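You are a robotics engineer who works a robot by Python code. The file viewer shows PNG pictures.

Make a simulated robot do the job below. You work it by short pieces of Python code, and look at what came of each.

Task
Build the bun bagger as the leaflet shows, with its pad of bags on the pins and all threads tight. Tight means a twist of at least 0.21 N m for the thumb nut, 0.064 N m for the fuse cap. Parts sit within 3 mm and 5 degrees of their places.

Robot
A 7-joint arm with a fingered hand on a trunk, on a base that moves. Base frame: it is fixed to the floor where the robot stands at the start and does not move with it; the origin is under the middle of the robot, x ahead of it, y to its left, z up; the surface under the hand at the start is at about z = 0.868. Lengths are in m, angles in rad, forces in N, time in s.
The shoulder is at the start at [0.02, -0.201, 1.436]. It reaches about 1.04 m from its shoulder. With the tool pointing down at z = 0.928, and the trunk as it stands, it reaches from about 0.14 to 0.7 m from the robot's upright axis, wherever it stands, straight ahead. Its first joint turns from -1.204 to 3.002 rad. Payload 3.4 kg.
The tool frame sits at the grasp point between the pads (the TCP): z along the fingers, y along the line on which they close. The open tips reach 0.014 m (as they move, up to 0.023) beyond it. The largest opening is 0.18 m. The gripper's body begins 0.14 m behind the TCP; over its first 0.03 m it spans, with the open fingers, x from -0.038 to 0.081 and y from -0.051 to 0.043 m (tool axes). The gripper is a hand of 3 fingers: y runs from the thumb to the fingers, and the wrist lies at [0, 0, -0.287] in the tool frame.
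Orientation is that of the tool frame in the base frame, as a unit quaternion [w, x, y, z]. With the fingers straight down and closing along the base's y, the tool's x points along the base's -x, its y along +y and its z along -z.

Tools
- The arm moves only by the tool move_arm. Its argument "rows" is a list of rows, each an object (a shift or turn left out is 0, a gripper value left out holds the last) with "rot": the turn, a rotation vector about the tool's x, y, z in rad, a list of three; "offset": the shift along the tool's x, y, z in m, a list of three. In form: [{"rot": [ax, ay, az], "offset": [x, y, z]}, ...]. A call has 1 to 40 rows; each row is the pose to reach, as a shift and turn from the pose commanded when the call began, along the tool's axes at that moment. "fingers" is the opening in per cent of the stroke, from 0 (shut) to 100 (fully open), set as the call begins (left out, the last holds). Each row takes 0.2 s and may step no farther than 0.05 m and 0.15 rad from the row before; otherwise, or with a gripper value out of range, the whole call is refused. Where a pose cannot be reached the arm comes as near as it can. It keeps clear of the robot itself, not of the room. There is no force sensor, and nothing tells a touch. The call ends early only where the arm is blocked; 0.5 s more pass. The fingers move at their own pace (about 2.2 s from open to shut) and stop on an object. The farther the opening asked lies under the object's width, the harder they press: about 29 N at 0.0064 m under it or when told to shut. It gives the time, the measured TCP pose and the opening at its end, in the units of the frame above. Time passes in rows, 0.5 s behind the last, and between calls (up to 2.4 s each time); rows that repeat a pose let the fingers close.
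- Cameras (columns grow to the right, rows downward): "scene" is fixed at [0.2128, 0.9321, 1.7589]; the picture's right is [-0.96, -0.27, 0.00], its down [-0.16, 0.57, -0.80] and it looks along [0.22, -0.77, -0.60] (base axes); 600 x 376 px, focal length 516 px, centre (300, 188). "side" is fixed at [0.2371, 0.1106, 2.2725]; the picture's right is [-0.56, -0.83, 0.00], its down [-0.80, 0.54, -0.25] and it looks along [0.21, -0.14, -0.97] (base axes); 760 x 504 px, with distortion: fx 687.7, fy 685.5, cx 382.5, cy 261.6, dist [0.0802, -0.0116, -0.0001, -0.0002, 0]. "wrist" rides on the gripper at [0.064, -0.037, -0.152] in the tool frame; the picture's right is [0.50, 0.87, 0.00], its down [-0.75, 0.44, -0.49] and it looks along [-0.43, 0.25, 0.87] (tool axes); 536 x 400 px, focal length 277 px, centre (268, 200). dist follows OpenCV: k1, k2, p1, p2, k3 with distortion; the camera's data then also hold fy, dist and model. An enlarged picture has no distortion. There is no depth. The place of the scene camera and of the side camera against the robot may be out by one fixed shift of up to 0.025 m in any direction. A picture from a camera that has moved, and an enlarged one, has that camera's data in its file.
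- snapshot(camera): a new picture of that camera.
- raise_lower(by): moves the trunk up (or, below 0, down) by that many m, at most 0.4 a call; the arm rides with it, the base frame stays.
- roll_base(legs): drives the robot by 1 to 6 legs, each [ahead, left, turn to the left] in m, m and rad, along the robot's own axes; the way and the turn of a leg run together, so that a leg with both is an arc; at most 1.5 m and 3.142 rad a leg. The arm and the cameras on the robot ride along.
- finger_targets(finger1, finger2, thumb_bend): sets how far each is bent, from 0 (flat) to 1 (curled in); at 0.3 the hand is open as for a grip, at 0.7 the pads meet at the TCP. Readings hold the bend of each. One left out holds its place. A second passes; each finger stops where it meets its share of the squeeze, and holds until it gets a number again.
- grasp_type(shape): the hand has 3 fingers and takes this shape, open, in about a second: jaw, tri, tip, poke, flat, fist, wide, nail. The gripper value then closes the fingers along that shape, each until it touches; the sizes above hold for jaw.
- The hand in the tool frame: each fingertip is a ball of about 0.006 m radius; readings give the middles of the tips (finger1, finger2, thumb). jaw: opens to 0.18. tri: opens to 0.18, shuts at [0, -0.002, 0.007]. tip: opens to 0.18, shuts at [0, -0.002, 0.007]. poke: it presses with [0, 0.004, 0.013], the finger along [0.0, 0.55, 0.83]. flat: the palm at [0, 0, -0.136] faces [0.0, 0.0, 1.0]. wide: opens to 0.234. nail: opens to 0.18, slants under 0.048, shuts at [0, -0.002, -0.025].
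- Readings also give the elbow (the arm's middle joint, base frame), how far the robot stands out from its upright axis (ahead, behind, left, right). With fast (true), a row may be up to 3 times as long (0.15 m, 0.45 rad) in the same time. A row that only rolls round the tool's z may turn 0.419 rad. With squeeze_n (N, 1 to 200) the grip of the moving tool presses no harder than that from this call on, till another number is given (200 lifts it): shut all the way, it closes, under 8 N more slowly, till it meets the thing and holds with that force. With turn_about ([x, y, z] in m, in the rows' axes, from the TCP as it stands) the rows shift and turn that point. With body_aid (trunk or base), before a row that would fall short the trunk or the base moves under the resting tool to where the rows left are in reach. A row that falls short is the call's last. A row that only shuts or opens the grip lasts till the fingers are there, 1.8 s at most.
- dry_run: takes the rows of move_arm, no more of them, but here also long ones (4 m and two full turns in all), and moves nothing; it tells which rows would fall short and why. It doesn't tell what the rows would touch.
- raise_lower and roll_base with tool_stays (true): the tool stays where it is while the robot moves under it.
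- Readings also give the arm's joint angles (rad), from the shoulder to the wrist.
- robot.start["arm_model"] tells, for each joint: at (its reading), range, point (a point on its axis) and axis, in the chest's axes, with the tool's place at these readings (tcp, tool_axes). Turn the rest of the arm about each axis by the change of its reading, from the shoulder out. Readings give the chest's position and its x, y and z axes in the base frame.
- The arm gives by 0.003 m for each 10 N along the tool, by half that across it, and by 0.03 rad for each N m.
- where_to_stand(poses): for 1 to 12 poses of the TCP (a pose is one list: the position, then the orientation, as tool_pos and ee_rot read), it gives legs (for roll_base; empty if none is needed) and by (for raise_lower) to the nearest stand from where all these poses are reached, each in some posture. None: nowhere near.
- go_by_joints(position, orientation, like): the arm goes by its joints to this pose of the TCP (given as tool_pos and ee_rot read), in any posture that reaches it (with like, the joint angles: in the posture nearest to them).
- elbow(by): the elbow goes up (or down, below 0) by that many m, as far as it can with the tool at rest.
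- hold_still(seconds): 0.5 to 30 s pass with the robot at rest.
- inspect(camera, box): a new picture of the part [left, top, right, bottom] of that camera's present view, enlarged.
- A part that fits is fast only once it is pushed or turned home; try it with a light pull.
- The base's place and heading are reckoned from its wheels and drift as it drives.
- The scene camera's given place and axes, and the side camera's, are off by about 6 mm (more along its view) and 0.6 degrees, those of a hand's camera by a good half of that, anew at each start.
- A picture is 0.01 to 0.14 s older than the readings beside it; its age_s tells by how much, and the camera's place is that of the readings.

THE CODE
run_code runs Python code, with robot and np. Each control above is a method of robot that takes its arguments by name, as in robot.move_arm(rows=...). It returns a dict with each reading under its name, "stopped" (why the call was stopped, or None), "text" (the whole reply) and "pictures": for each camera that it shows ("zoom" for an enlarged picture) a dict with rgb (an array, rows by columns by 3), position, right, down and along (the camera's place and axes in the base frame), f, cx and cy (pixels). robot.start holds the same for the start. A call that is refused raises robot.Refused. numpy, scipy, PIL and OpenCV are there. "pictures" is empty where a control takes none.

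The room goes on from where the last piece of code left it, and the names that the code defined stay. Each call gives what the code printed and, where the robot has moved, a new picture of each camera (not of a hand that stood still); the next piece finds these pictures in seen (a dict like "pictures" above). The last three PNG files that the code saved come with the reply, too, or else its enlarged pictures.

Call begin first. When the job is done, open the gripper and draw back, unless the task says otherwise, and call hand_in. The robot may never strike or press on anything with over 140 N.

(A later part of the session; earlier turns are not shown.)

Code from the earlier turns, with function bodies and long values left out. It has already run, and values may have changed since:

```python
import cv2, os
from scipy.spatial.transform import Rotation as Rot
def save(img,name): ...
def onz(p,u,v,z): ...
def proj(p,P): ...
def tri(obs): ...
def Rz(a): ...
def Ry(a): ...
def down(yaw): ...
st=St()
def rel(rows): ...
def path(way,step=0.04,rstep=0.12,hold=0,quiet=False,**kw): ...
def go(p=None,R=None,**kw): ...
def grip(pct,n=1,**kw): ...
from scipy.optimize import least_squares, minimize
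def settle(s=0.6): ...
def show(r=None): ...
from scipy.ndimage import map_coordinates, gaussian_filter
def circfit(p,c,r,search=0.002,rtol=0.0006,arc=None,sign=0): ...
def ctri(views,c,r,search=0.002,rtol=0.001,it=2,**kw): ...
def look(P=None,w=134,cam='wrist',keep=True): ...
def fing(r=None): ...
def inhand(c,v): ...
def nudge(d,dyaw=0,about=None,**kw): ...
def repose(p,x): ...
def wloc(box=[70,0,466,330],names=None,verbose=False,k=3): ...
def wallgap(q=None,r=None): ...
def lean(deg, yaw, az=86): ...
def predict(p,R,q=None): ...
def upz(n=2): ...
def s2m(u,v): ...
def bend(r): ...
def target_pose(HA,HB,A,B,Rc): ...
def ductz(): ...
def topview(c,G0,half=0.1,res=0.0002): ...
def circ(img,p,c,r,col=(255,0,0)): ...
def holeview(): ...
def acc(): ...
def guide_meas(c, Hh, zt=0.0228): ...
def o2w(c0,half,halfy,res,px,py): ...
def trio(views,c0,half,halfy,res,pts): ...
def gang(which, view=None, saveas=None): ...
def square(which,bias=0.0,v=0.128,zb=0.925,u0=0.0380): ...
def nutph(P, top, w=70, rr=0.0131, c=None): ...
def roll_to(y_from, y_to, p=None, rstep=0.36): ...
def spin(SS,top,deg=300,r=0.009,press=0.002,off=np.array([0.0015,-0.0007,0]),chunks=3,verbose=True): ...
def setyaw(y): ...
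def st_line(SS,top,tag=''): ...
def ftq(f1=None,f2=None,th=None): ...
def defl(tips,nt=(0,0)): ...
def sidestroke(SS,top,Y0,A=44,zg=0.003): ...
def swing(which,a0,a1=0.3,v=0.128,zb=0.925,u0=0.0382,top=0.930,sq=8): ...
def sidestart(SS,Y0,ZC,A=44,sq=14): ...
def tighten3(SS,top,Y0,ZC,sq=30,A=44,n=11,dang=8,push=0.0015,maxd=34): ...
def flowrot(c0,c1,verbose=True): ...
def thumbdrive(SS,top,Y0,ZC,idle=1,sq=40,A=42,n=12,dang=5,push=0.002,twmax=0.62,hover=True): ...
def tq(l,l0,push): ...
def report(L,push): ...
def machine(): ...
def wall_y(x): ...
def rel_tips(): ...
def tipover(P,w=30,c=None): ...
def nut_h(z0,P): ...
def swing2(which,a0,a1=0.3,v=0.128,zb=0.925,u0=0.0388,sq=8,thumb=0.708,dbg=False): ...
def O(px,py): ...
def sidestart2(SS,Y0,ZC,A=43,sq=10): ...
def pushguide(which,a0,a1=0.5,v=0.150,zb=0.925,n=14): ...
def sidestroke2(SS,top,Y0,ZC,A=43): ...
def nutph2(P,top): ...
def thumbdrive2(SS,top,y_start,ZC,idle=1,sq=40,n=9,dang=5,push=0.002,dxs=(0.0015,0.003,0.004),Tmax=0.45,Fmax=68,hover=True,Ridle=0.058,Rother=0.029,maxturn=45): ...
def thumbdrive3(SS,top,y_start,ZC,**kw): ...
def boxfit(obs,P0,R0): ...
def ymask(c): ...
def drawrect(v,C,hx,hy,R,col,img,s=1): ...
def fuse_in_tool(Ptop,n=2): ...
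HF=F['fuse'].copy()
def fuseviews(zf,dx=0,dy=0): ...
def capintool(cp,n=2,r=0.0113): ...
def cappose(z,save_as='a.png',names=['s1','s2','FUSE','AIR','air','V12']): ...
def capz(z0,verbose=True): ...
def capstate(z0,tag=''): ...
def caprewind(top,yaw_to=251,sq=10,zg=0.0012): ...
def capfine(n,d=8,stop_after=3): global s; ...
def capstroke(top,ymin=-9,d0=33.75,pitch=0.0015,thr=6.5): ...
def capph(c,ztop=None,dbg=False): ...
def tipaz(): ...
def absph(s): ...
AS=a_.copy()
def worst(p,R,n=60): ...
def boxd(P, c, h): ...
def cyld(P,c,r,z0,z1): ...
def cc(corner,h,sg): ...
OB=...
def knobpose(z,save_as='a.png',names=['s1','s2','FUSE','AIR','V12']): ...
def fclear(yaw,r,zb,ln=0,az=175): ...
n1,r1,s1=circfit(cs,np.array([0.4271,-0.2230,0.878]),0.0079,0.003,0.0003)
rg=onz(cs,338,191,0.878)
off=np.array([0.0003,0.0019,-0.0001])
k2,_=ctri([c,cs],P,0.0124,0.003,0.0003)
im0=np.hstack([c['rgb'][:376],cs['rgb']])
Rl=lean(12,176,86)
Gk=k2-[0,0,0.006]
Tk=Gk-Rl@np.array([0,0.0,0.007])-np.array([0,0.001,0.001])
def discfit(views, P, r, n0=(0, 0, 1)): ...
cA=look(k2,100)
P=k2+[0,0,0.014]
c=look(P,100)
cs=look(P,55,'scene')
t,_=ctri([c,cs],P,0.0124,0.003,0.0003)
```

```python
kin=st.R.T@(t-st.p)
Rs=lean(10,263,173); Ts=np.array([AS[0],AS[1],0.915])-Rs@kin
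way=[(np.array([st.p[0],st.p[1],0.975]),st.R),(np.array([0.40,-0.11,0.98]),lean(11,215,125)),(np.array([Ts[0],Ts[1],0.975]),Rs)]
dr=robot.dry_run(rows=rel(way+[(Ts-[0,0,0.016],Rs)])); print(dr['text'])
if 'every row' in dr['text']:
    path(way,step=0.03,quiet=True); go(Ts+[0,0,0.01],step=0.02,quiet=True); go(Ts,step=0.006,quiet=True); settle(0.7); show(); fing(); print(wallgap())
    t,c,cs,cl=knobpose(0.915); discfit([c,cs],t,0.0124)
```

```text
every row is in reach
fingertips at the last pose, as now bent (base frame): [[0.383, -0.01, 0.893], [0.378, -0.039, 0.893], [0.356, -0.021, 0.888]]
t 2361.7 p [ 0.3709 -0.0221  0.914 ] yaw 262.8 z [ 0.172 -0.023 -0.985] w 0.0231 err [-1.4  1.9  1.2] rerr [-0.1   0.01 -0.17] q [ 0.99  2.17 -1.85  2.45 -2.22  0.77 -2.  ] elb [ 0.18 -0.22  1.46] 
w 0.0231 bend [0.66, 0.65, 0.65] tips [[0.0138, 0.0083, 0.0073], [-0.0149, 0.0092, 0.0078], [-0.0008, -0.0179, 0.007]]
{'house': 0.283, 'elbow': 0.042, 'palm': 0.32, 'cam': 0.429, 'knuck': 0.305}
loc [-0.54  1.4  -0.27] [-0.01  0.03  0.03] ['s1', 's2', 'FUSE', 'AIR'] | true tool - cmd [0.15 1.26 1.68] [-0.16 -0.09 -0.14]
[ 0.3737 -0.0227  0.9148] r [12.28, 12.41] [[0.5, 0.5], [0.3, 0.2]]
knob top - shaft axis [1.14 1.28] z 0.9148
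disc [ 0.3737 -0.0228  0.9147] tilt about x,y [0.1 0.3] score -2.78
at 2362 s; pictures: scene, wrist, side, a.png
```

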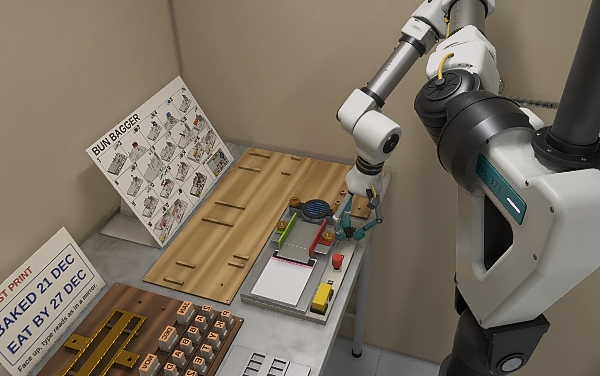

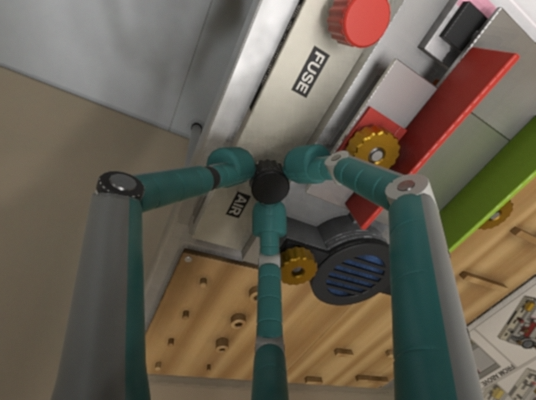

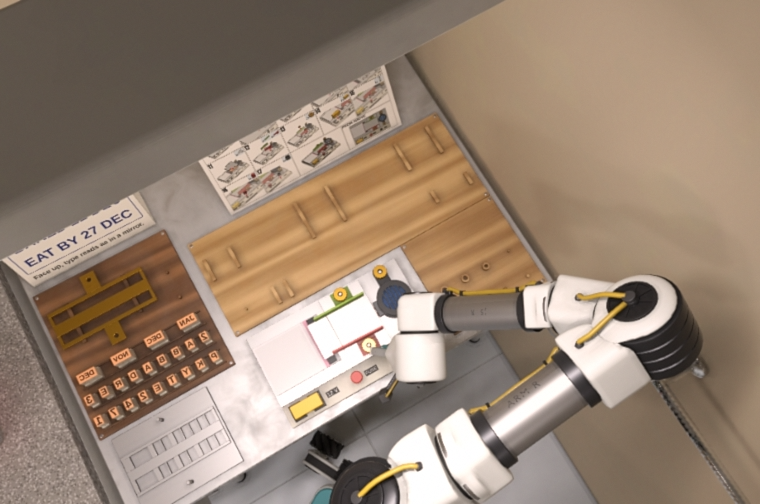

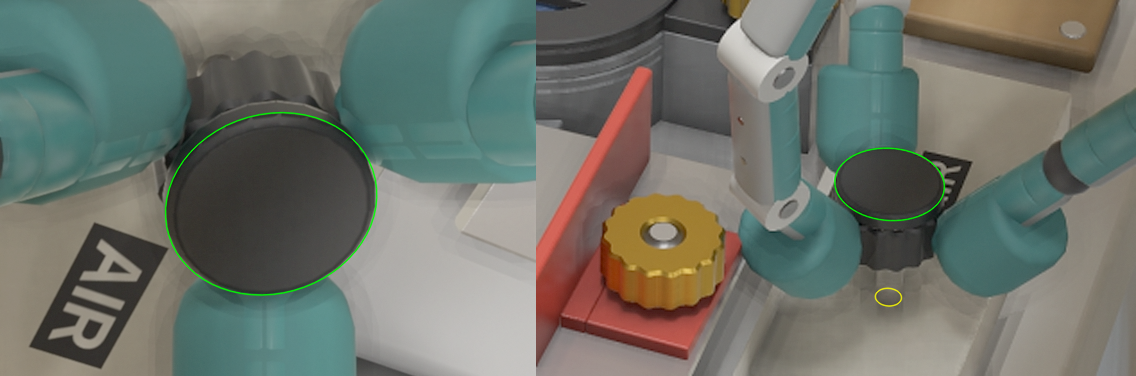

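```python
go(st.p+[-0.0011,-0.0012,0],quiet=True); go(st.p+[0,0,-0.008],step=0.003,quiet=True); settle(0.6)
t,c,cs,cl=knobpose(0.9068); discfit([c,cs],t,0.0124); fing()
```

```text
loc [ 0.23 -0.43 -0.38] [-0.02  0.1   0.01] ['s1', 's2', 'FUSE', 'AIR'] | true tool - cmd [0.57 1.56 1.13] [-0.05 -0.08 -0.09]
[ 0.3725 -0.0229  0.9075] r [12.25, 12.26] [[0.4, 0.4], [0.2, 0.2]]
knob top - shaft axis [-0.07  1.04] z 0.9075
disc [ 0.3728 -0.0235  0.9068] tilt about x,y [1.  1.8] score -2.55
w 0.0231 bend [0.66, 0.65, 0.65] tips [[0.0138, 0.0083, 0.0073], [-0.0149, 0.0092, 0.0078], [-0.0008, -0.0179, 0.007]]
at 2364 s; pictures: scene, wrist, side, a.png
```

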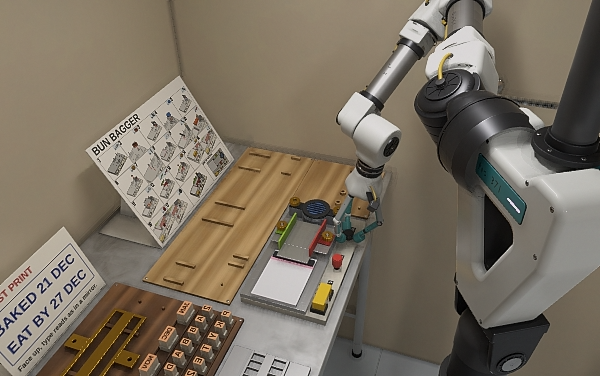

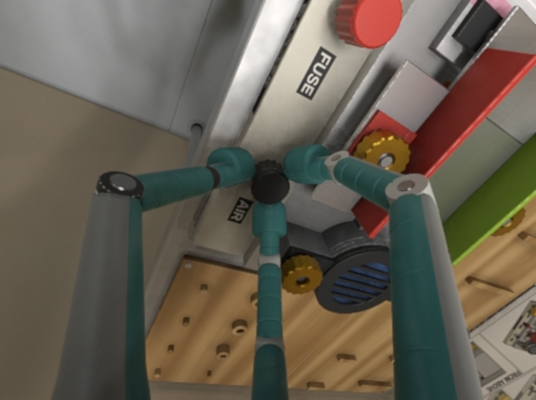

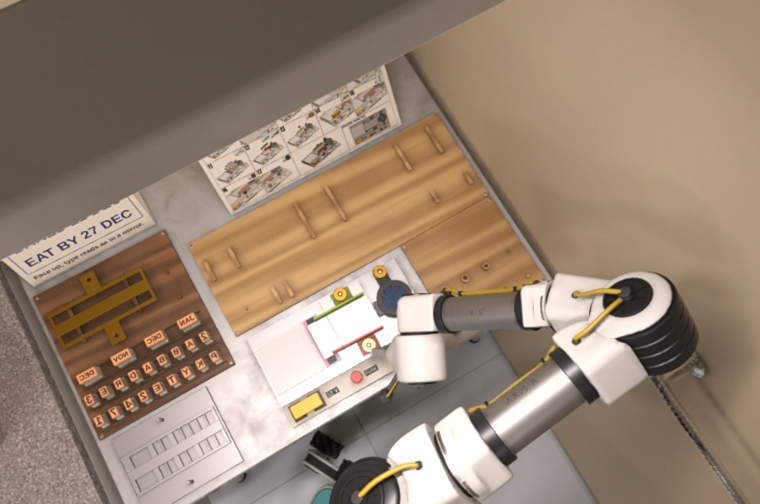

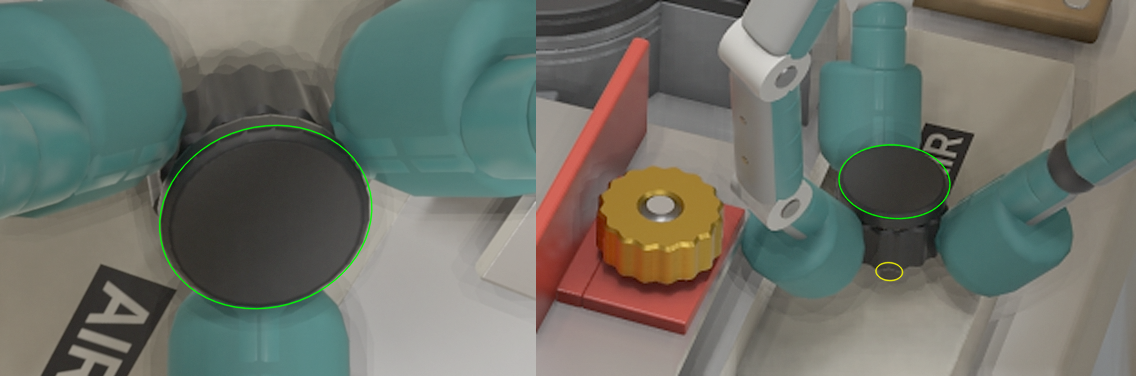

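```python
def knobz(z0):
    cs=look([AS[0],AS[1],z0-0.005],55,'scene'); cs['rgb']=(255*(cs['rgb']/255.)**0.7).astype(np.uint8)
    n1,r1,s1=circfit(cs,np.array([AS[0],AS[1],z0]),0.0123,0.003,0.0002)
    o=np.array(cs['position']); d=n1-o; k=((AS[:2]-o[:2])@d[:2])/(d[:2]@d[:2]); X=o+k*d
    print('   cmd %.4f scene top z %.4f lat'%(st.p[2],X[2]),np.round((X-AS)[:2]*1000,1),'r %.2f s %.2f'%(r1*1000,s1),'up',np.round(upz(1)*1000,1),'w',st.r['width']); return X[2],cs
go(st.p+[0,-0.0004,0],quiet=True); settle(0.5); z,cs=knobz(0.9068); ims=[cs['rgb'][:,200:500]]
for k in range(5):
    go(st.p+[0,0,-0.0015],step=0.001,quiet=True); settle(0.5); z1,cs=knobz(z-0.001); ims.append(cs['rgb'][:,200:500])
    stop=(z-z1)<0.0006; z=z1
    if stop: break
save(np.hstack(ims),'b.png'); t,c,cs,cl=knobpose(z); discfit([c,cs],t,0.0124); fing()
```

```text
cmd 0.9048 scene top z 0.9065 lat [-0.3 -0.1] r 12.50 s 1.21 up [0.4 2.3 1.7] w 0.0235
   cmd 0.9033 scene top z 0.9064 lat [-1.2 -0.2] r 12.33 s 1.26 up [2.1 1.6 3. ] w 0.0218
loc [-0.29 -0.12 -0.45] [-0.01  0.39  0.01] ['s1', 's2', 'FUSE', 'AIR'] | true tool - cmd [0.79 1.45 2.17] [-0.14  0.22 -0.09]
[ 0.3709 -0.0226  0.9078] r [12.3, 12.28] [[1.7, 1.7], [0.9, 0.8]]
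knob top - shaft axis [-1.65  1.42] z 0.9078
disc [ 0.3711 -0.0231  0.9067] tilt about x,y [-2.1 -3.8] score -2.87
w 0.0218 bend [0.67, 0.67, 0.65] tips [[0.0117, 0.0076, 0.0054], [-0.0124, 0.0071, 0.0042], [0.0004, -0.0146, 0.0063]]
at 2366 s; pictures: scene, wrist, side, b.png, a.png
```

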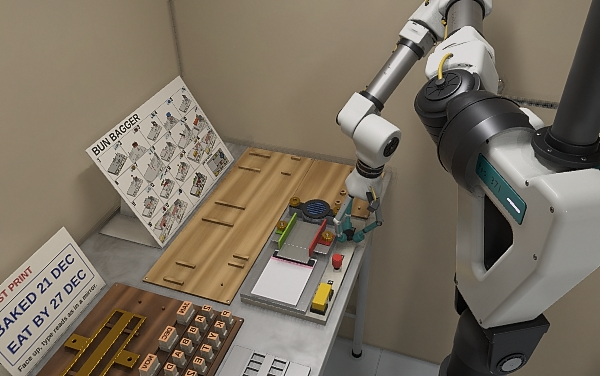

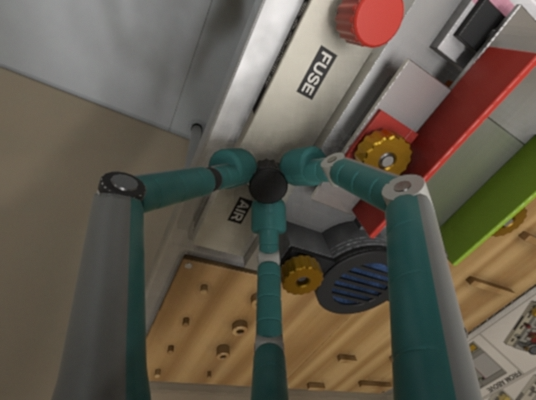

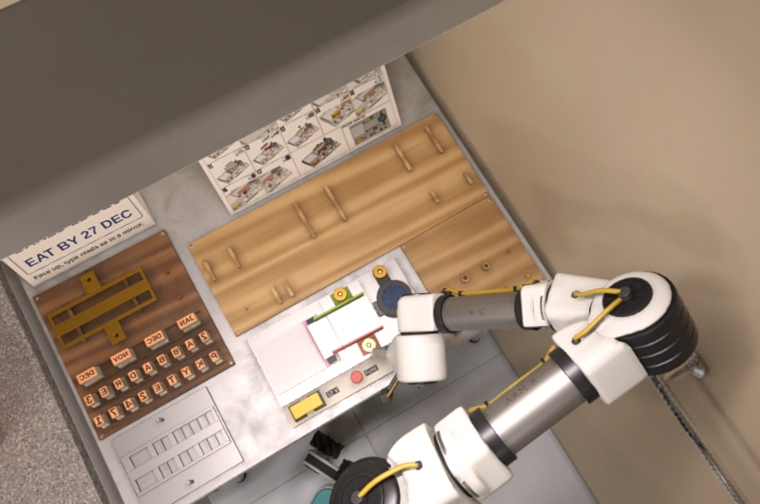

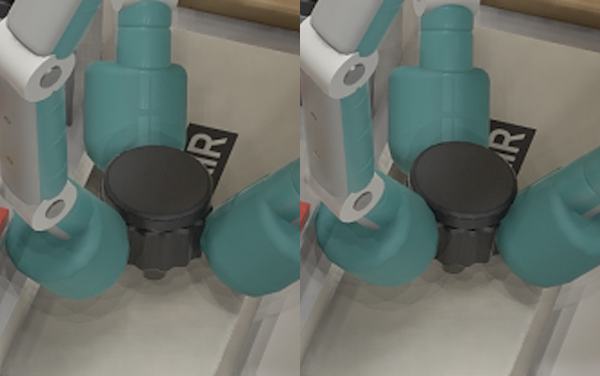

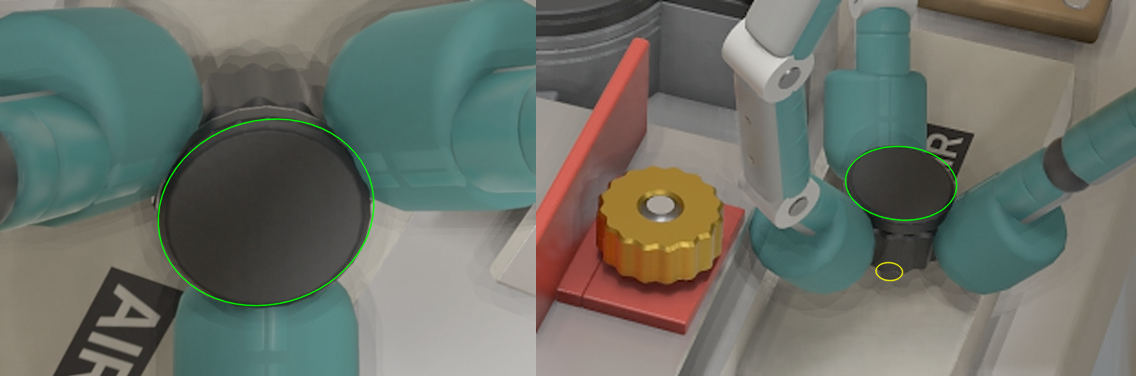

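```python
piv=np.array([AS[0]-0.0005,AS[1]+0.0003,0.8915])
dR=Rot.from_rotvec(np.radians([1.6,3.0,0])).as_matrix()
go(piv+[0.0003,-0.0003,0]+dR@(st.p-piv),dR@st.R,rstep=0.03,quiet=True); settle(0.5); z,cs=knobz(0.906); ims=[cs['rgb'][:,200:500]]; fing()
for k in range(2):
    go(st.p+[0,0,-0.0012],step=0.001,quiet=True); settle(0.5); z,cs=knobz(z-0.0005); ims.append(cs['rgb'][:,200:500]); fing()
save(np.hstack(ims),'b.png'); t,c,cs,cl=knobpose(z); discfit([c,cs],t,0.0124)
```

```text
cmd 0.9033 scene top z 0.9065 lat [-1.4 -0.2] r 12.15 s 1.29 up [0.5 1.3 2.2] w 0.0224
w 0.0224 bend [0.68, 0.68, 0.65] tips [[0.0113, 0.0062, 0.0052], [-0.0108, 0.0061, 0.0055], [0.0004, -0.0146, 0.0063]]
   cmd 0.9021 scene top z 0.9055 lat [-1.2 -0.2] r 12.11 s 1.26 up [-0.1  1.2  2.3] w 0.0224
w 0.0224 bend [0.68, 0.67, 0.65] tips [[0.0113, 0.0062, 0.0052], [-0.0125, 0.0062, 0.006], [0.0004, -0.0146, 0.0063]]
   cmd 0.9009 scene top z 0.9034 lat [-1.5 -0.2] r 12.10 s 1.23 up [ 2.1 -0.2  1.6] w 0.0222
w 0.0222 bend [0.68, 0.67, 0.65] tips [[0.0113, 0.0062, 0.0052], [-0.0113, 0.0063, 0.0062], [0.0004, -0.0146, 0.0063]]
loc [-1.62  2.2  -0.47] [0.01 0.05 0.01] ['s1', 's2', 'FUSE'] | true tool - cmd [0.39 2.   1.05] [ 0.18 -0.19 -0.18]
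[ 0.3708 -0.0232  0.9046] r [12.07, 12.07] [[1.0, 0.8], [0.5, 0.4]]
knob top - shaft axis [-1.81  0.74] z 0.9046
disc [ 0.3708 -0.0238  0.9033] tilt about x,y [ 2.5 -2.3] score -2.51
at 2370 s; pictures: scene, wrist, side, b.png, a.png
```

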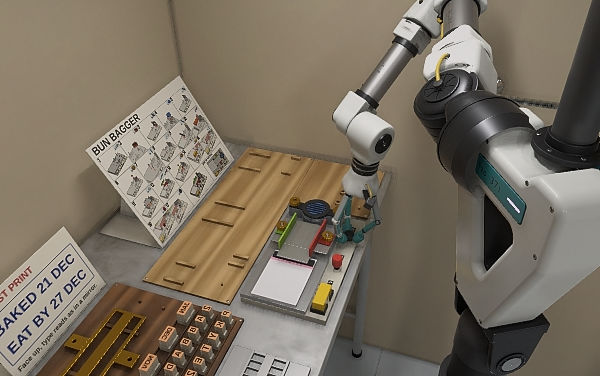

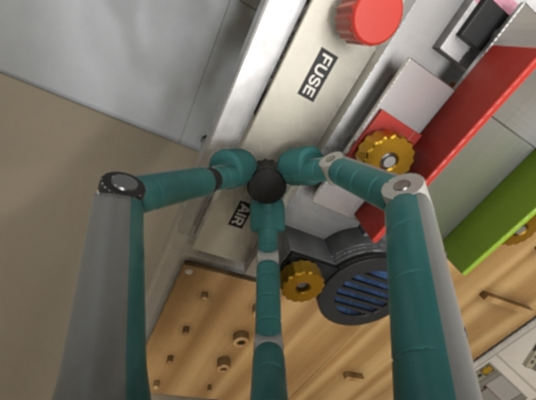

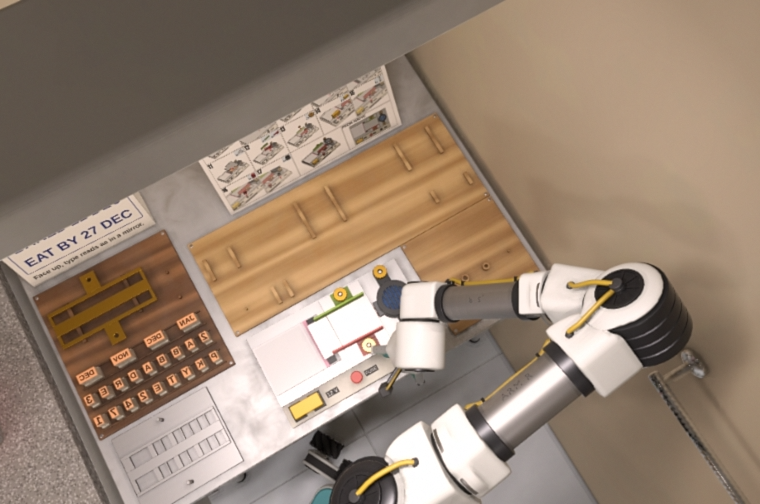

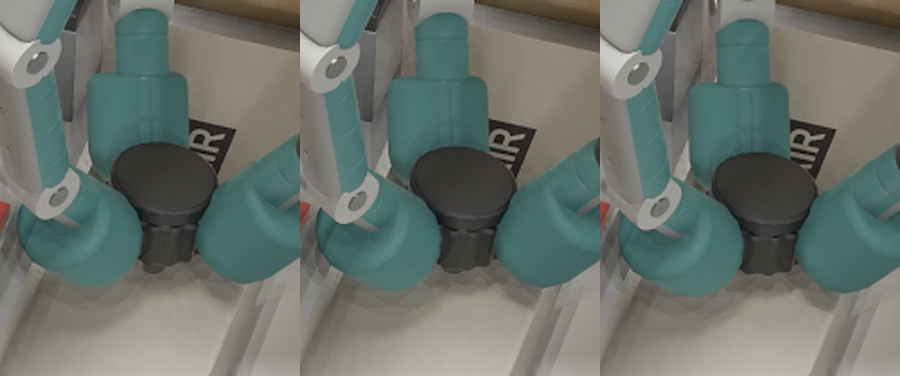

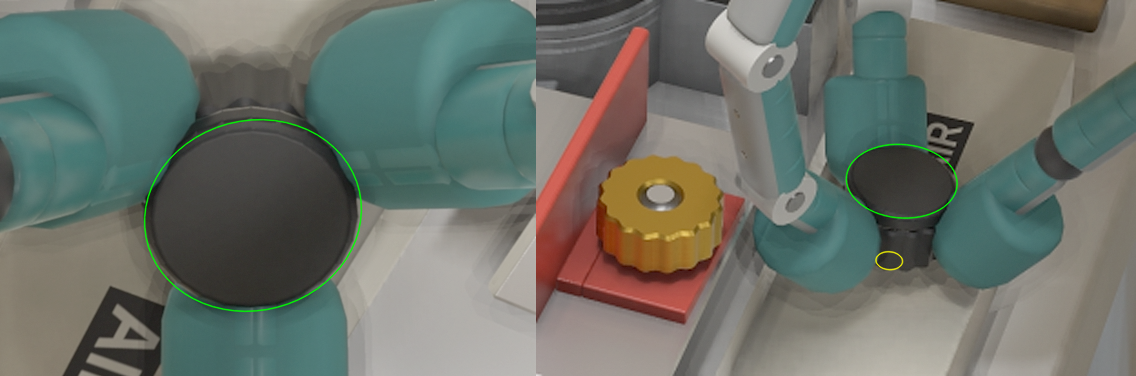

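```python
go(st.p+[0.0014,0,0],step=0.001,quiet=True); settle(0.5); z,cs=knobz(z); ims=[cs['rgb'][:,200:500]]; fing()
for k in range(2):
    go(st.p+[0,0,-0.0012],step=0.001,quiet=True); settle(0.5); z,cs=knobz(z-0.001); ims.append(cs['rgb'][:,200:500]); fing()
save(np.hstack(ims),'b.png'); t,c,cs,cl=knobpose(z); discfit([c,cs],t,0.0123)
```

```text
cmd 0.9009 scene top z 0.9036 lat [-0.7 -0.1] r 12.18 s 1.30 up [-0.5  0.5  1.8] w 0.021
w 0.021 bend [0.68, 0.67, 0.65] tips [[0.011, 0.0054, 0.006], [-0.0121, 0.0067, 0.0058], [0.0004, -0.0146, 0.0063]]
   cmd 0.8997 scene top z 0.9027 lat [-0.7 -0.1] r 12.20 s 1.35 up [-0.8  0.2  1.9] w 0.0207
w 0.0207 bend [0.68, 0.67, 0.65] tips [[0.011, 0.0054, 0.006], [-0.0106, 0.0059, 0.0052], [0.0004, -0.0146, 0.0063]]
   cmd 0.8985 scene top z 0.9018 lat [-0.8 -0.1] r 12.12 s 1.28 up [-0.1  1.4  3.1] w 0.0216
w 0.0216 bend [0.68, 0.68, 0.65] tips [[0.0125, 0.0048, 0.0061], [-0.0106, 0.0059, 0.0052], [0.0004, -0.0146, 0.0063]]
loc [ 0.12  0.05 -0.88] [-0.02  0.05  0.05] ['s1', 's2', 'FUSE', 'AIR'] | true tool - cmd [-0.07  1.45  2.17] [ 0.06 -0.07 -0.18]
[ 0.3716 -0.0237  0.9022] r [12.25, 12.11] [[0.8, 0.6], [0.4, 0.3]]
knob top - shaft axis [-0.95  0.29] z 0.9022
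disc [ 0.3716 -0.024   0.9017] tilt about x,y [ 1.2 -2.3] score -2.84
at 2373 s; pictures: scene, wrist, side, b.png, a.png
```

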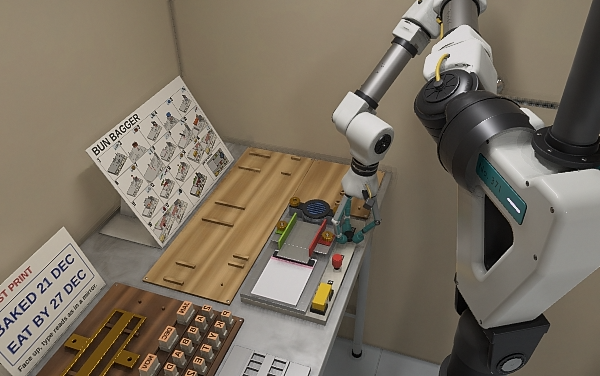

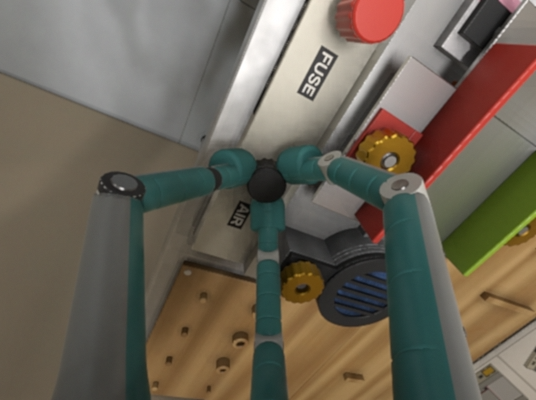

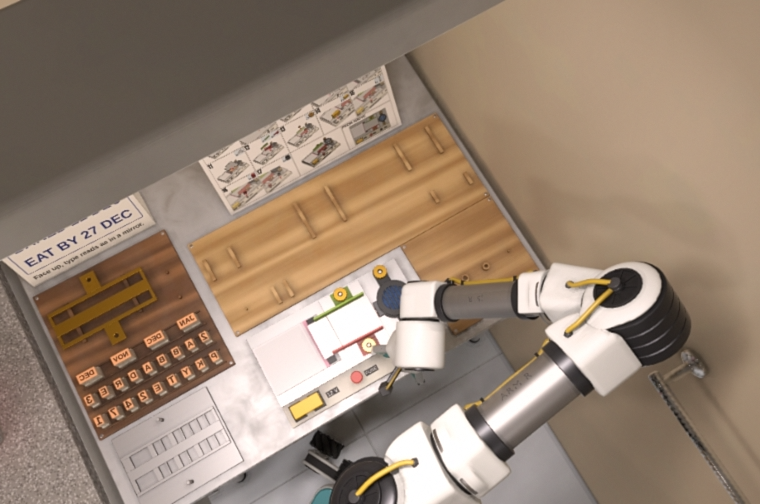

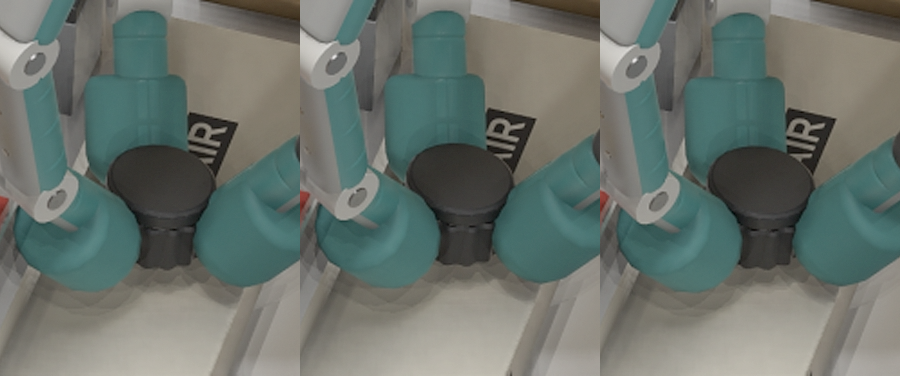

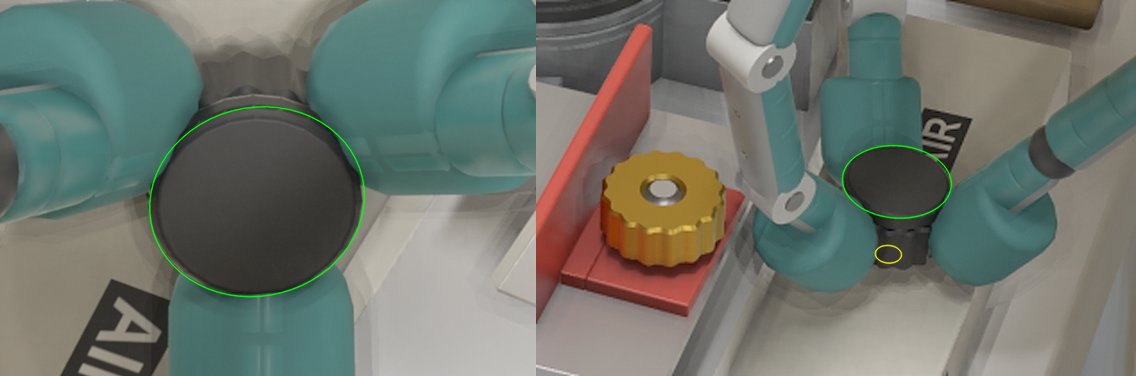

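```python
go(st.p+[0,0,0.0008],quiet=True)
grip(14.5,2); settle(0.5); fing(); z,cs0=knobz(z)
go(st.p+[0,0,0.008],step=0.003,quiet=True); go(st.p+[0,0,0.02],step=0.008,quiet=True); settle(0.5); z,cs1=knobz(z)
go([AS[0],AS[1],0.935],down(255),quiet=True,fingers=22); settle(0.6)
t,c,cs,cl=knobpose(z); discfit([c,cs],t,0.0123); save(np.hstack([cs0['rgb'],cs1['rgb']]),'b.png')
```

```text
w 0.0241 bend [0.66, 0.67, 0.64] tips [[0.0144, 0.0055, 0.0056], [-0.0124, 0.0075, 0.0064], [0.0005, -0.0177, 0.0054]]
   cmd 0.8993 scene top z 0.9000 lat [-0.6 -0.1] r 12.31 s 1.38 up [0.3 1.8 2.4] w 0.0241
   cmd 0.9273 scene top z 0.9005 lat [-2.8 -0.4] r 12.28 s 0.53 up [0.1 0.6 0.7] w 0.0243
loc [-0.32  0.95  1.08] [-0.01  0.03  0.01] ['s1', 's2', 'FUSE', 'AIR'] | true tool - cmd [0.96 2.13 1.33] [ 0.14 -0.17 -0.18]
[ 0.3729 -0.0209  0.9006] r [12.6, 12.57] [[-7.8, -1.5], [-4.8, -0.9]]
knob top - shaft axis [0.33 3.11] z 0.9006
disc [ 0.3732 -0.0207  0.9006] tilt about x,y [-5.8  1.3] score -1.15
at 2379 s; pictures: scene, wrist, side, a.png, b.png
```

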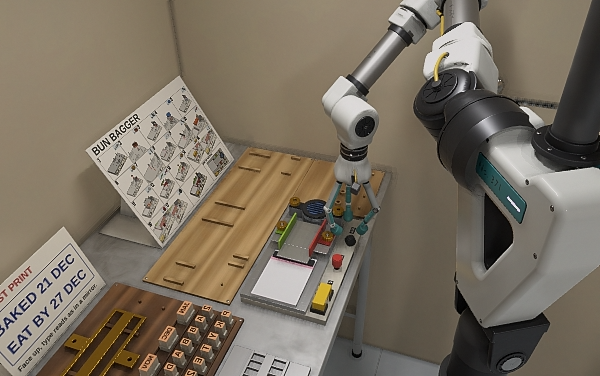

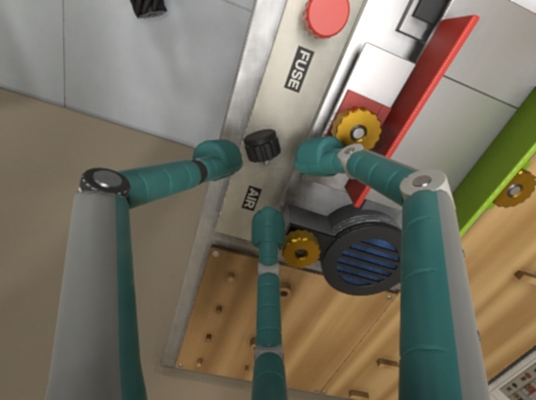

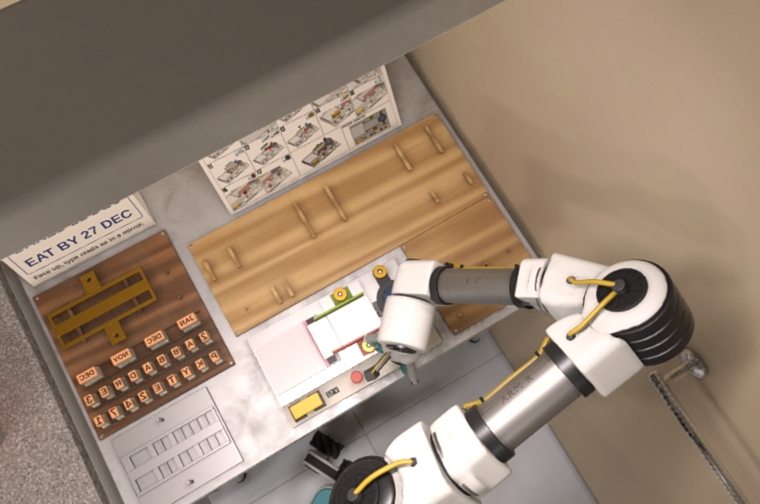

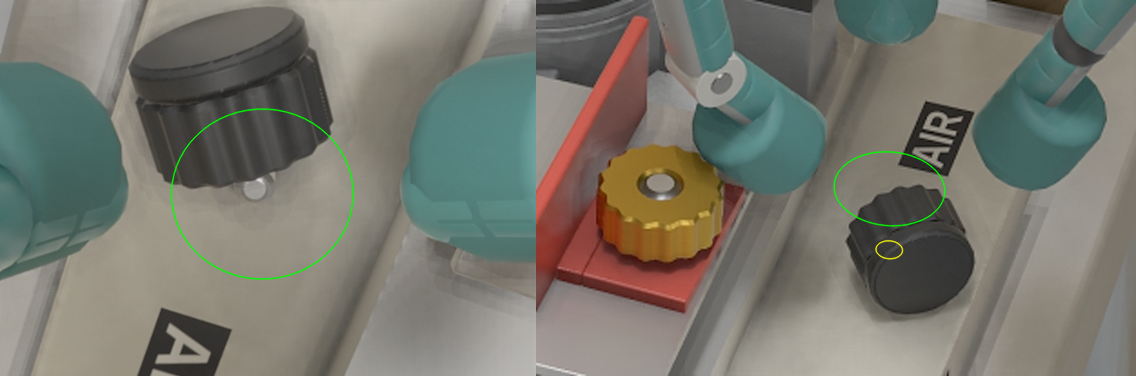

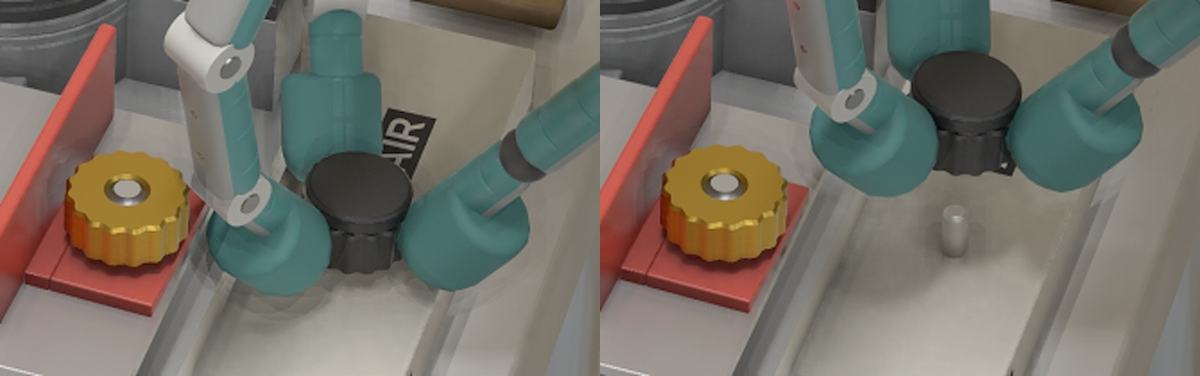

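```python
settle(1.0); fing()
K0=np.array([0.370,-0.012,0.892])
cl=wloc([0,0,536,400],['s1','s2','FUSE','AIR'],k=2); c=repose(look(K0,100),cl['x']); cs=look(K0,50,'scene'); sd=look(K0,60,'side')
for v in (c,cs): v['rgb']=(255*(v['rgb']/255.)**0.7).astype(np.uint8)
save(c['rgb'],'a.png'); save(cs['rgb'],'b.png'); save(cl['rgb'],'c.png')
```

```text
w 0.0389 bend [0.62, 0.61, 0.61] tips [[0.0217, 0.0129, 0.0079], [-0.0213, 0.0134, 0.0064], [0.0001, -0.0261, 0.0073]]
loc [-0.26  0.99  1.09] [-0.01  0.03  0.01] ['s1', 's2', 'FUSE', 'AIR'] | true tool - cmd [0.94 2.08 1.33] [ 0.14 -0.18 -0.18]
at 2380 s; pictures: scene, wrist, side, a.png, b.png, c.png
```

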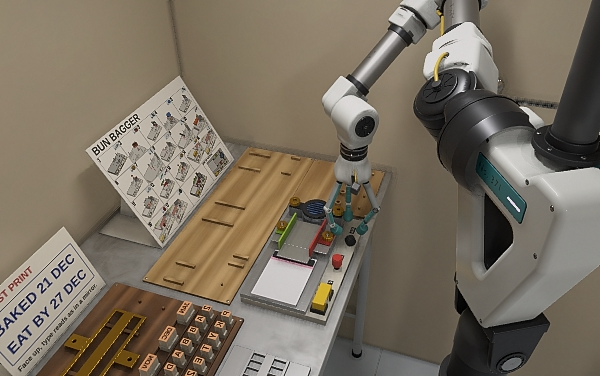

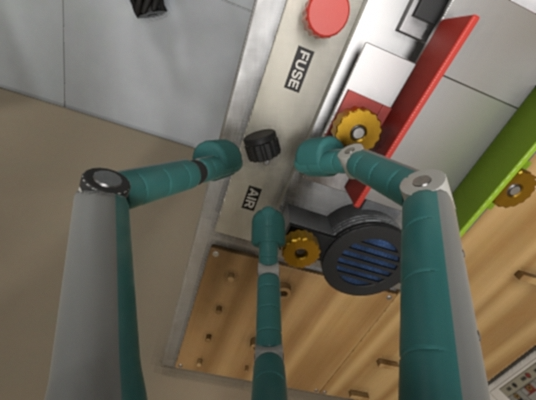

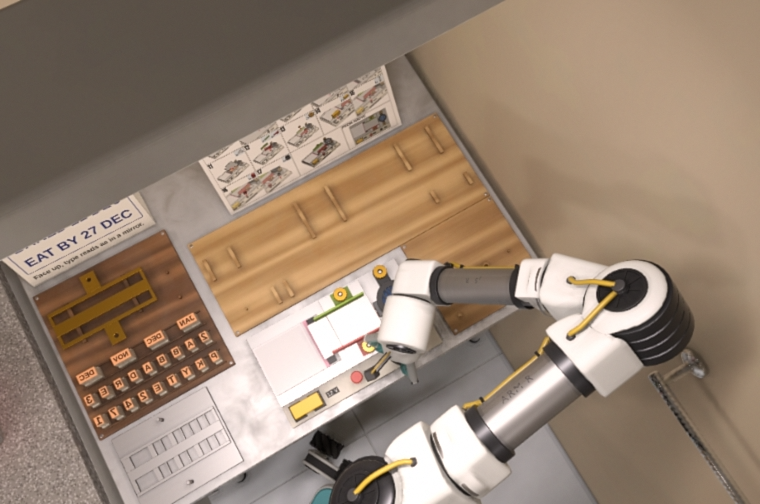

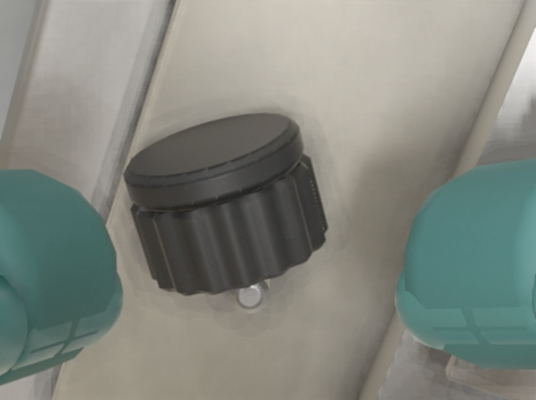

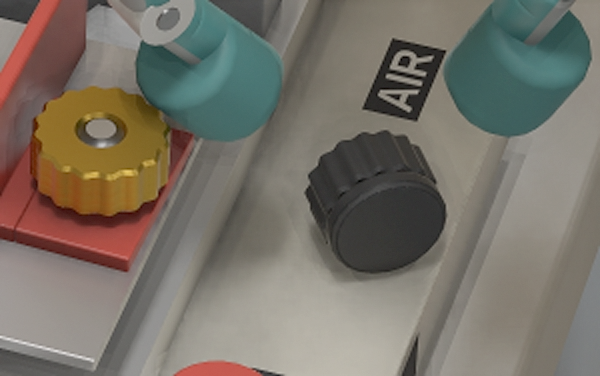

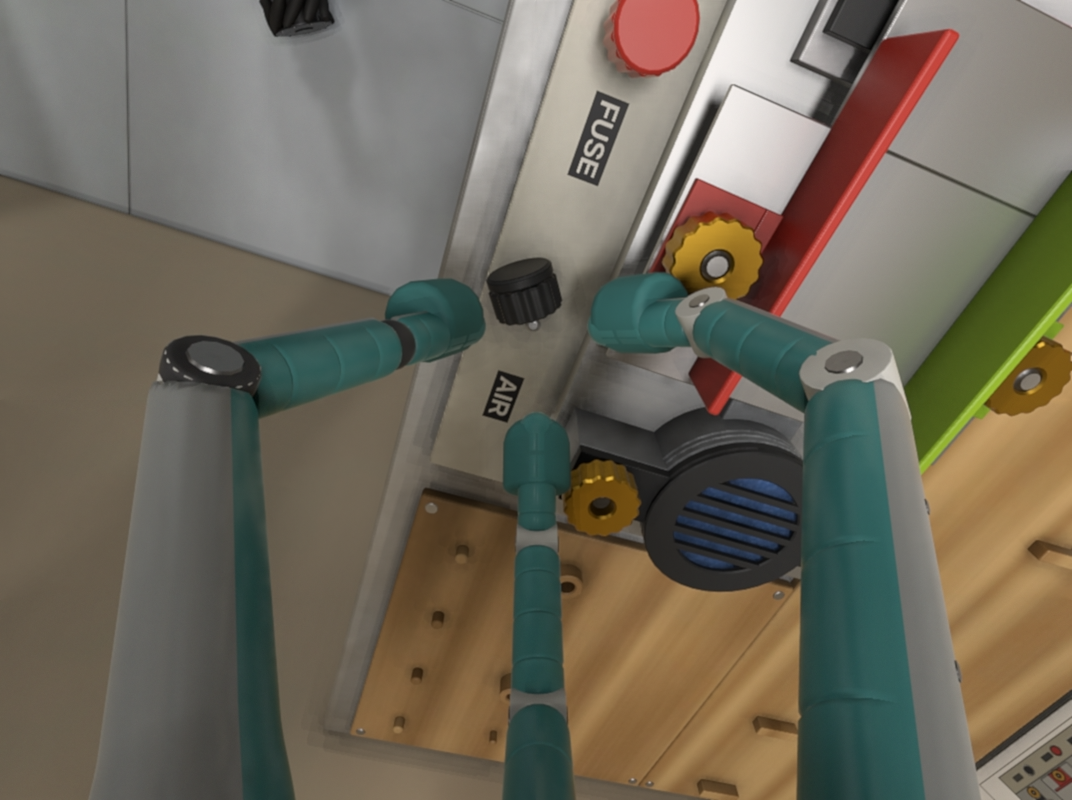

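```python
def wheelfit(views,P,az,el=0,r=0.0123):
    th=np.radians(np.arange(0,360,4.)); IM=[cv2.GaussianBlur(np.sqrt(v['rgb'].astype(np.float32)+2),(0,0),0.8) for v in views]
    def geo(x):
        R=Rz(az+x[3]*3)@Ry(90-el-x[4]*3); return P+x[:3]*1e-3,R
    def f(x):
        C,R=geo(x); U=np.stack([np.cos(th),np.sin(th),0*th],1)@R.T; s=0
        for v,im in zip(views,IM):
            uv=proj(v,C+U*r)-0.5; t=np.roll(uv,-1,0)-np.roll(uv,1,0); n=np.stack([t[:,1],-t[:,0]],1); n/=np.linalg.norm(n,axis=1)[:,None]
            g=np.stack([map_coordinates(im[...,k],(uv+1.3*n).T[::-1],order=1,mode='nearest')-map_coordinates(im[...,k],(uv-1.3*n).T[::-1],order=1,mode='nearest') for k in range(3)],1)
            s-=np.mean(np.sqrt(np.linalg.norm(g,axis=1)+0.05))
        return s
    best=None
    for a,b in ((0,0),(1.5,0),(-1.5,0),(0,1.5),(0,-1.5)):
        x0=np.array([0,0,0,a,b],float); s=minimize(f,x0,method='Nelder-Mead',options=dict(initial_simplex=x0+np.vstack([np.zeros(5),np.eye(5)*0.4]),xatol=0.01,fatol=1e-4))
        if best is None or s.fun<best.fun: best=s
    C,R=geo(best.x); print('face',np.round(C,4),'az %.1f el %.1f score %.2f'%(az+best.x[3]*3,el+best.x[4]*3,best.fun)); return C,R
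def drawwheel(v,C,R,L=0.0147):
    im=v['rgb'].copy(); th=np.radians(np.arange(0,361,6)); U=np.stack([np.cos(th),np.sin(th),0*th],1)@R.T
    for cc_,r,col in ((C,0.0123,(0,255,0)),(C-R[:,2]*L,0.013,(255,0,0))):
        cv2.polylines(im,[np.round((proj(v,cc_+U*r)-0.5)*16).astype(np.int32)],False,col,1,cv2.LINE_AA,4)
    return im
X,e=tri([(c,213,150),(cs,389,226)]); print(X,e)
Cf,Rw=wheelfit([c,cs],X,117)
save(np.hstack([drawwheel(c,Cf,Rw)[:376],drawwheel(cs,Cf,Rw)]),'a.png')
nw=Rw[:,2]; Cw=Cf-nw*0.0071; lat=np.array([nw[1],-nw[0],0]); print('centre',Cw,'shaft along/lat',(AS-Cw)@nw*1000,(AS-Cw)@lat*1000)
print('strip edge',onz(c,177,0,0.8793),onz(c,55,395,0.8793),'base edge',onz(c,525,0,0.8905))
```

```text
[ 0.36201474 -0.00402321  0.89294002] [array([-2.1, -0.3]), array([-1.4, -0.1])]
face [ 0.3617 -0.0038  0.8929] az 119.6 el 1.1 score -2.89
centre [ 0.36525821 -0.00999274  0.89279765] shaft along/lat -15.816936413977412 -0.5648364522649096
strip edge [0.35314661 0.01109494 0.8793    ] [ 0.34844992 -0.05200172  0.8793    ] base edge [0.39684829 0.02484297 0.8905    ]
at 2380 s; pictures: a.png
```

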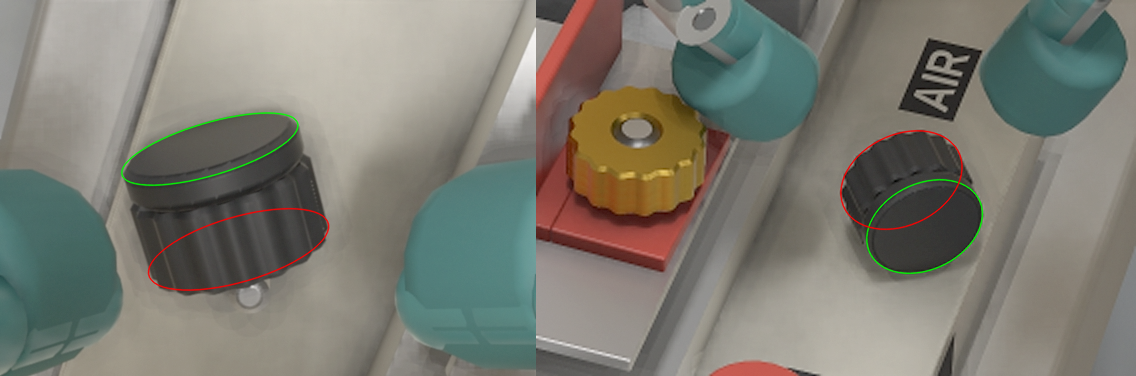

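```python
Cw=Cf-nw*0.0070; Cw[2]=0.8928
OB['shaft']=lambda P:cyld(P,AS[:2],0.003,0.879,0.891)
OB['base']=lambda P:boxd(P,cc([0.3968,0.0248,0.8905],[0.05,0.2,0.01],[1,0,-1]),[0.05,0.2,0.01])
OB['cap']=lambda P:cyld(P,HF[:2],0.012,0.89,0.914)
def fclear2(C,R,r):
    out=[]
    for a in (30,150,270):
        best={}; u=np.array([np.cos(np.radians(a)),np.sin(np.radians(a)),0])
        for h in np.arange(0,0.06,0.002):
            rad=r+(h*1.0 if h<0.026 else 0.026+(h-0.026)*0.38); P=C+R@(u*rad-[0,0,h])
            for k,f in OB.items(): best[k]=min(best.get(k,1),f(P)-0.006)
        out+=['%.1f %s'%(v*1000,k) for k,v in best.items() if v<0.009]
    return out
G=Cw+lat*0.0015+[0,0,0.001]
for yw in (290,295,299.6):
  for ln in (0,8,12):
    R=lean(ln,yw,209.6); print(yw,ln,fclear2(G,R,0.0245),'|',fclear2(G,R,0.015))
for yw in (297,-63): 
    print(robot.dry_run(rows=rel([(st.p,down(275)),(G+[0,0,0.04],lean(8,297,209.6)),(G+[0,0,0.007],lean(8,297,209.6))]))['text']); break
predict(G+[0,0,0.007],lean(8,297,209.6))
```

```text
290 0 ['8.1 plate', '1.6 n4', '4.3 block', '4.1 shaft', '1.9 base'] | ['7.3 plate', '7.9 n4', '-0.7 shaft', '7.9 base']
290 8 ['9.0 plate', '-0.3 n4', '2.3 block', '4.5 shaft', '2.8 base'] | ['7.3 n4', '7.7 block', '-0.3 shaft', '8.9 base']
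290 12 ['-0.6 n4', '1.3 block', '4.6 shaft', '3.2 base'] | ['7.5 n4', '7.1 block', '-0.1 shaft']
295 0 ['5.3 plate', '5.8 n4', '8.1 block', '5.4 shaft', '1.0 base'] | ['4.7 plate', '0.4 shaft', '7.2 base']
295 8 ['6.1 plate', '3.1 n4', '6.2 block', '5.7 shaft', '2.0 base'] | ['7.0 plate', '0.8 shaft', '8.3 base']
295 12 ['6.6 plate', '2.3 n4', '5.2 block', '5.9 shaft', '2.5 base'] | ['8.2 plate', '1.0 shaft', '8.9 base']
299.6 0 ['2.7 plate', '6.6 shaft', '0.3 base'] | ['2.2 plate', '1.5 shaft', '6.6 base']
299.6 8 ['3.4 plate', '6.9 n4', '7.0 shaft', '1.4 base'] | ['4.7 plate', '1.9 shaft', '7.9 base']
299.6 12 ['4.0 plate', '5.8 n4', '8.9 block', '7.2 shaft', '2.1 base'] | ['6.1 plate', '2.1 shaft', '8.5 base']
every row is in reach
fingertips at the last pose, as now bent (base frame): [[0.368, 0.018, 0.897], [0.388, -0.021, 0.897], [0.343, -0.019, 0.892]]
ik err 0.0002 [ 0.78  2.09 -1.75  2.36 -2.11  0.57 -2.62] {'house': 0.268, 'elbow': 0.054, 'palm': 0.32, 'cam': 0.394, 'knuck': 0.335}
at 2380 s; pictures: scene, wrist, side
```

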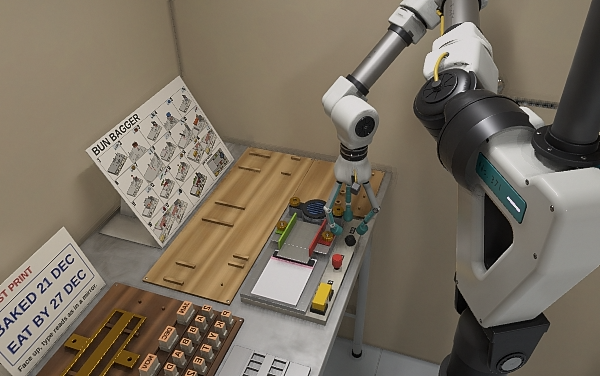

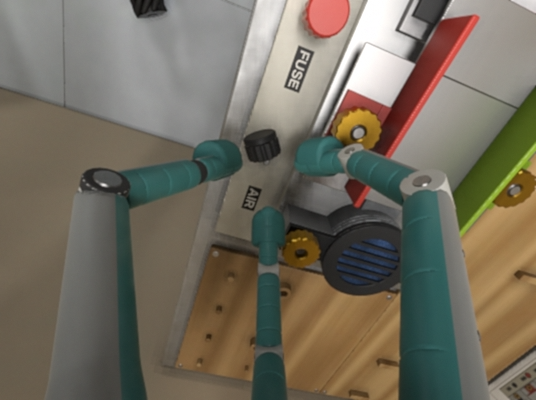

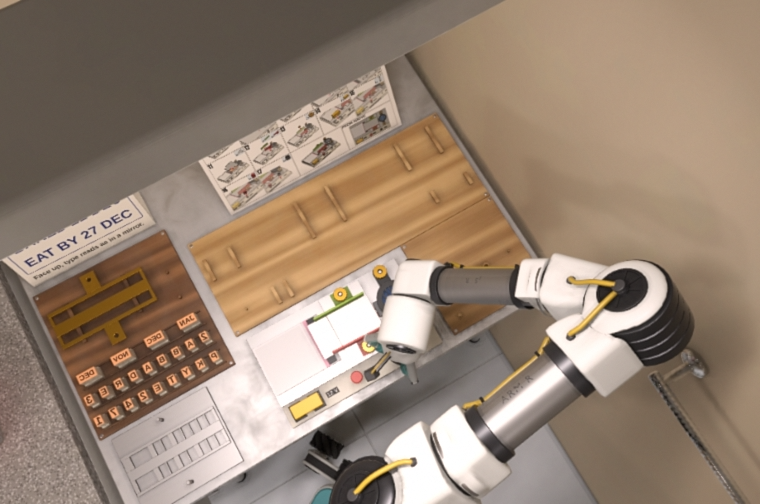

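```python
Rg=lean(8,298,209.6); G=Cw+lat*0.001+[0,0,0.001]
Tg=G-Rg@np.array([0,0,0.007])
go(Tg+[0,0,0.035]-np.array([0.0008,0.0018,0.0013]),Rg,quiet=True,fingers=20,squeeze_n=6); go(st.p+[0,0,-0.012],step=0.006,quiet=True); settle(0.7); show(); fing()
cl=wloc([0,0,536,400],['s1','s2','FUSE','AIR'],k=2); c=repose(look(Cw,120),cl['x']); cs=look(Cw+[0,0,0.01],60,'scene')
print('tool - target',np.round((cl['tp']-Tg)*1000,1))
def tipmarks(v,cl,dz):
    im=drawwheel(v,Cf,Rw)
    for t in st.r['fingertips']:
        P=inhand(cl,np.array(t))+[0,0,dz]; circ(im,v,P,0.006,(255,255,0))
    return im
dz=Tg[2]-cl['tp'][2]
save(np.hstack([tipmarks(c,cl,dz)[:376],tipmarks(cs,cl,dz)]),'a.png')
```

```text
t 2383.7 p [ 0.3638 -0.01    0.9238] yaw 298.0 z [ 0.125  0.065 -0.99 ] w 0.0353 err [-0.6  1.7  1.4] rerr [-0.24 -0.22 -0.05] q [ 0.78  2.18 -1.72  2.42 -2.05  0.58 -2.71] elb [ 0.21 -0.21  1.49] 
w 0.0353 bend [0.62, 0.62, 0.62] tips [[0.021, 0.0123, 0.0087], [-0.0215, 0.0127, 0.0079], [0.001, -0.0241, 0.0067]]
loc [-0.86 -1.05  0.3 ] [-0.05  0.03  0.02] ['s1', 's2', 'AIR'] | true tool - cmd [0.93 1.38 1.5 ] [-0.14 -0.11 -0.02]
tool - target [ 0.1 -0.4 23.2]
at 2384 s; pictures: scene, wrist, side, a.png
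```

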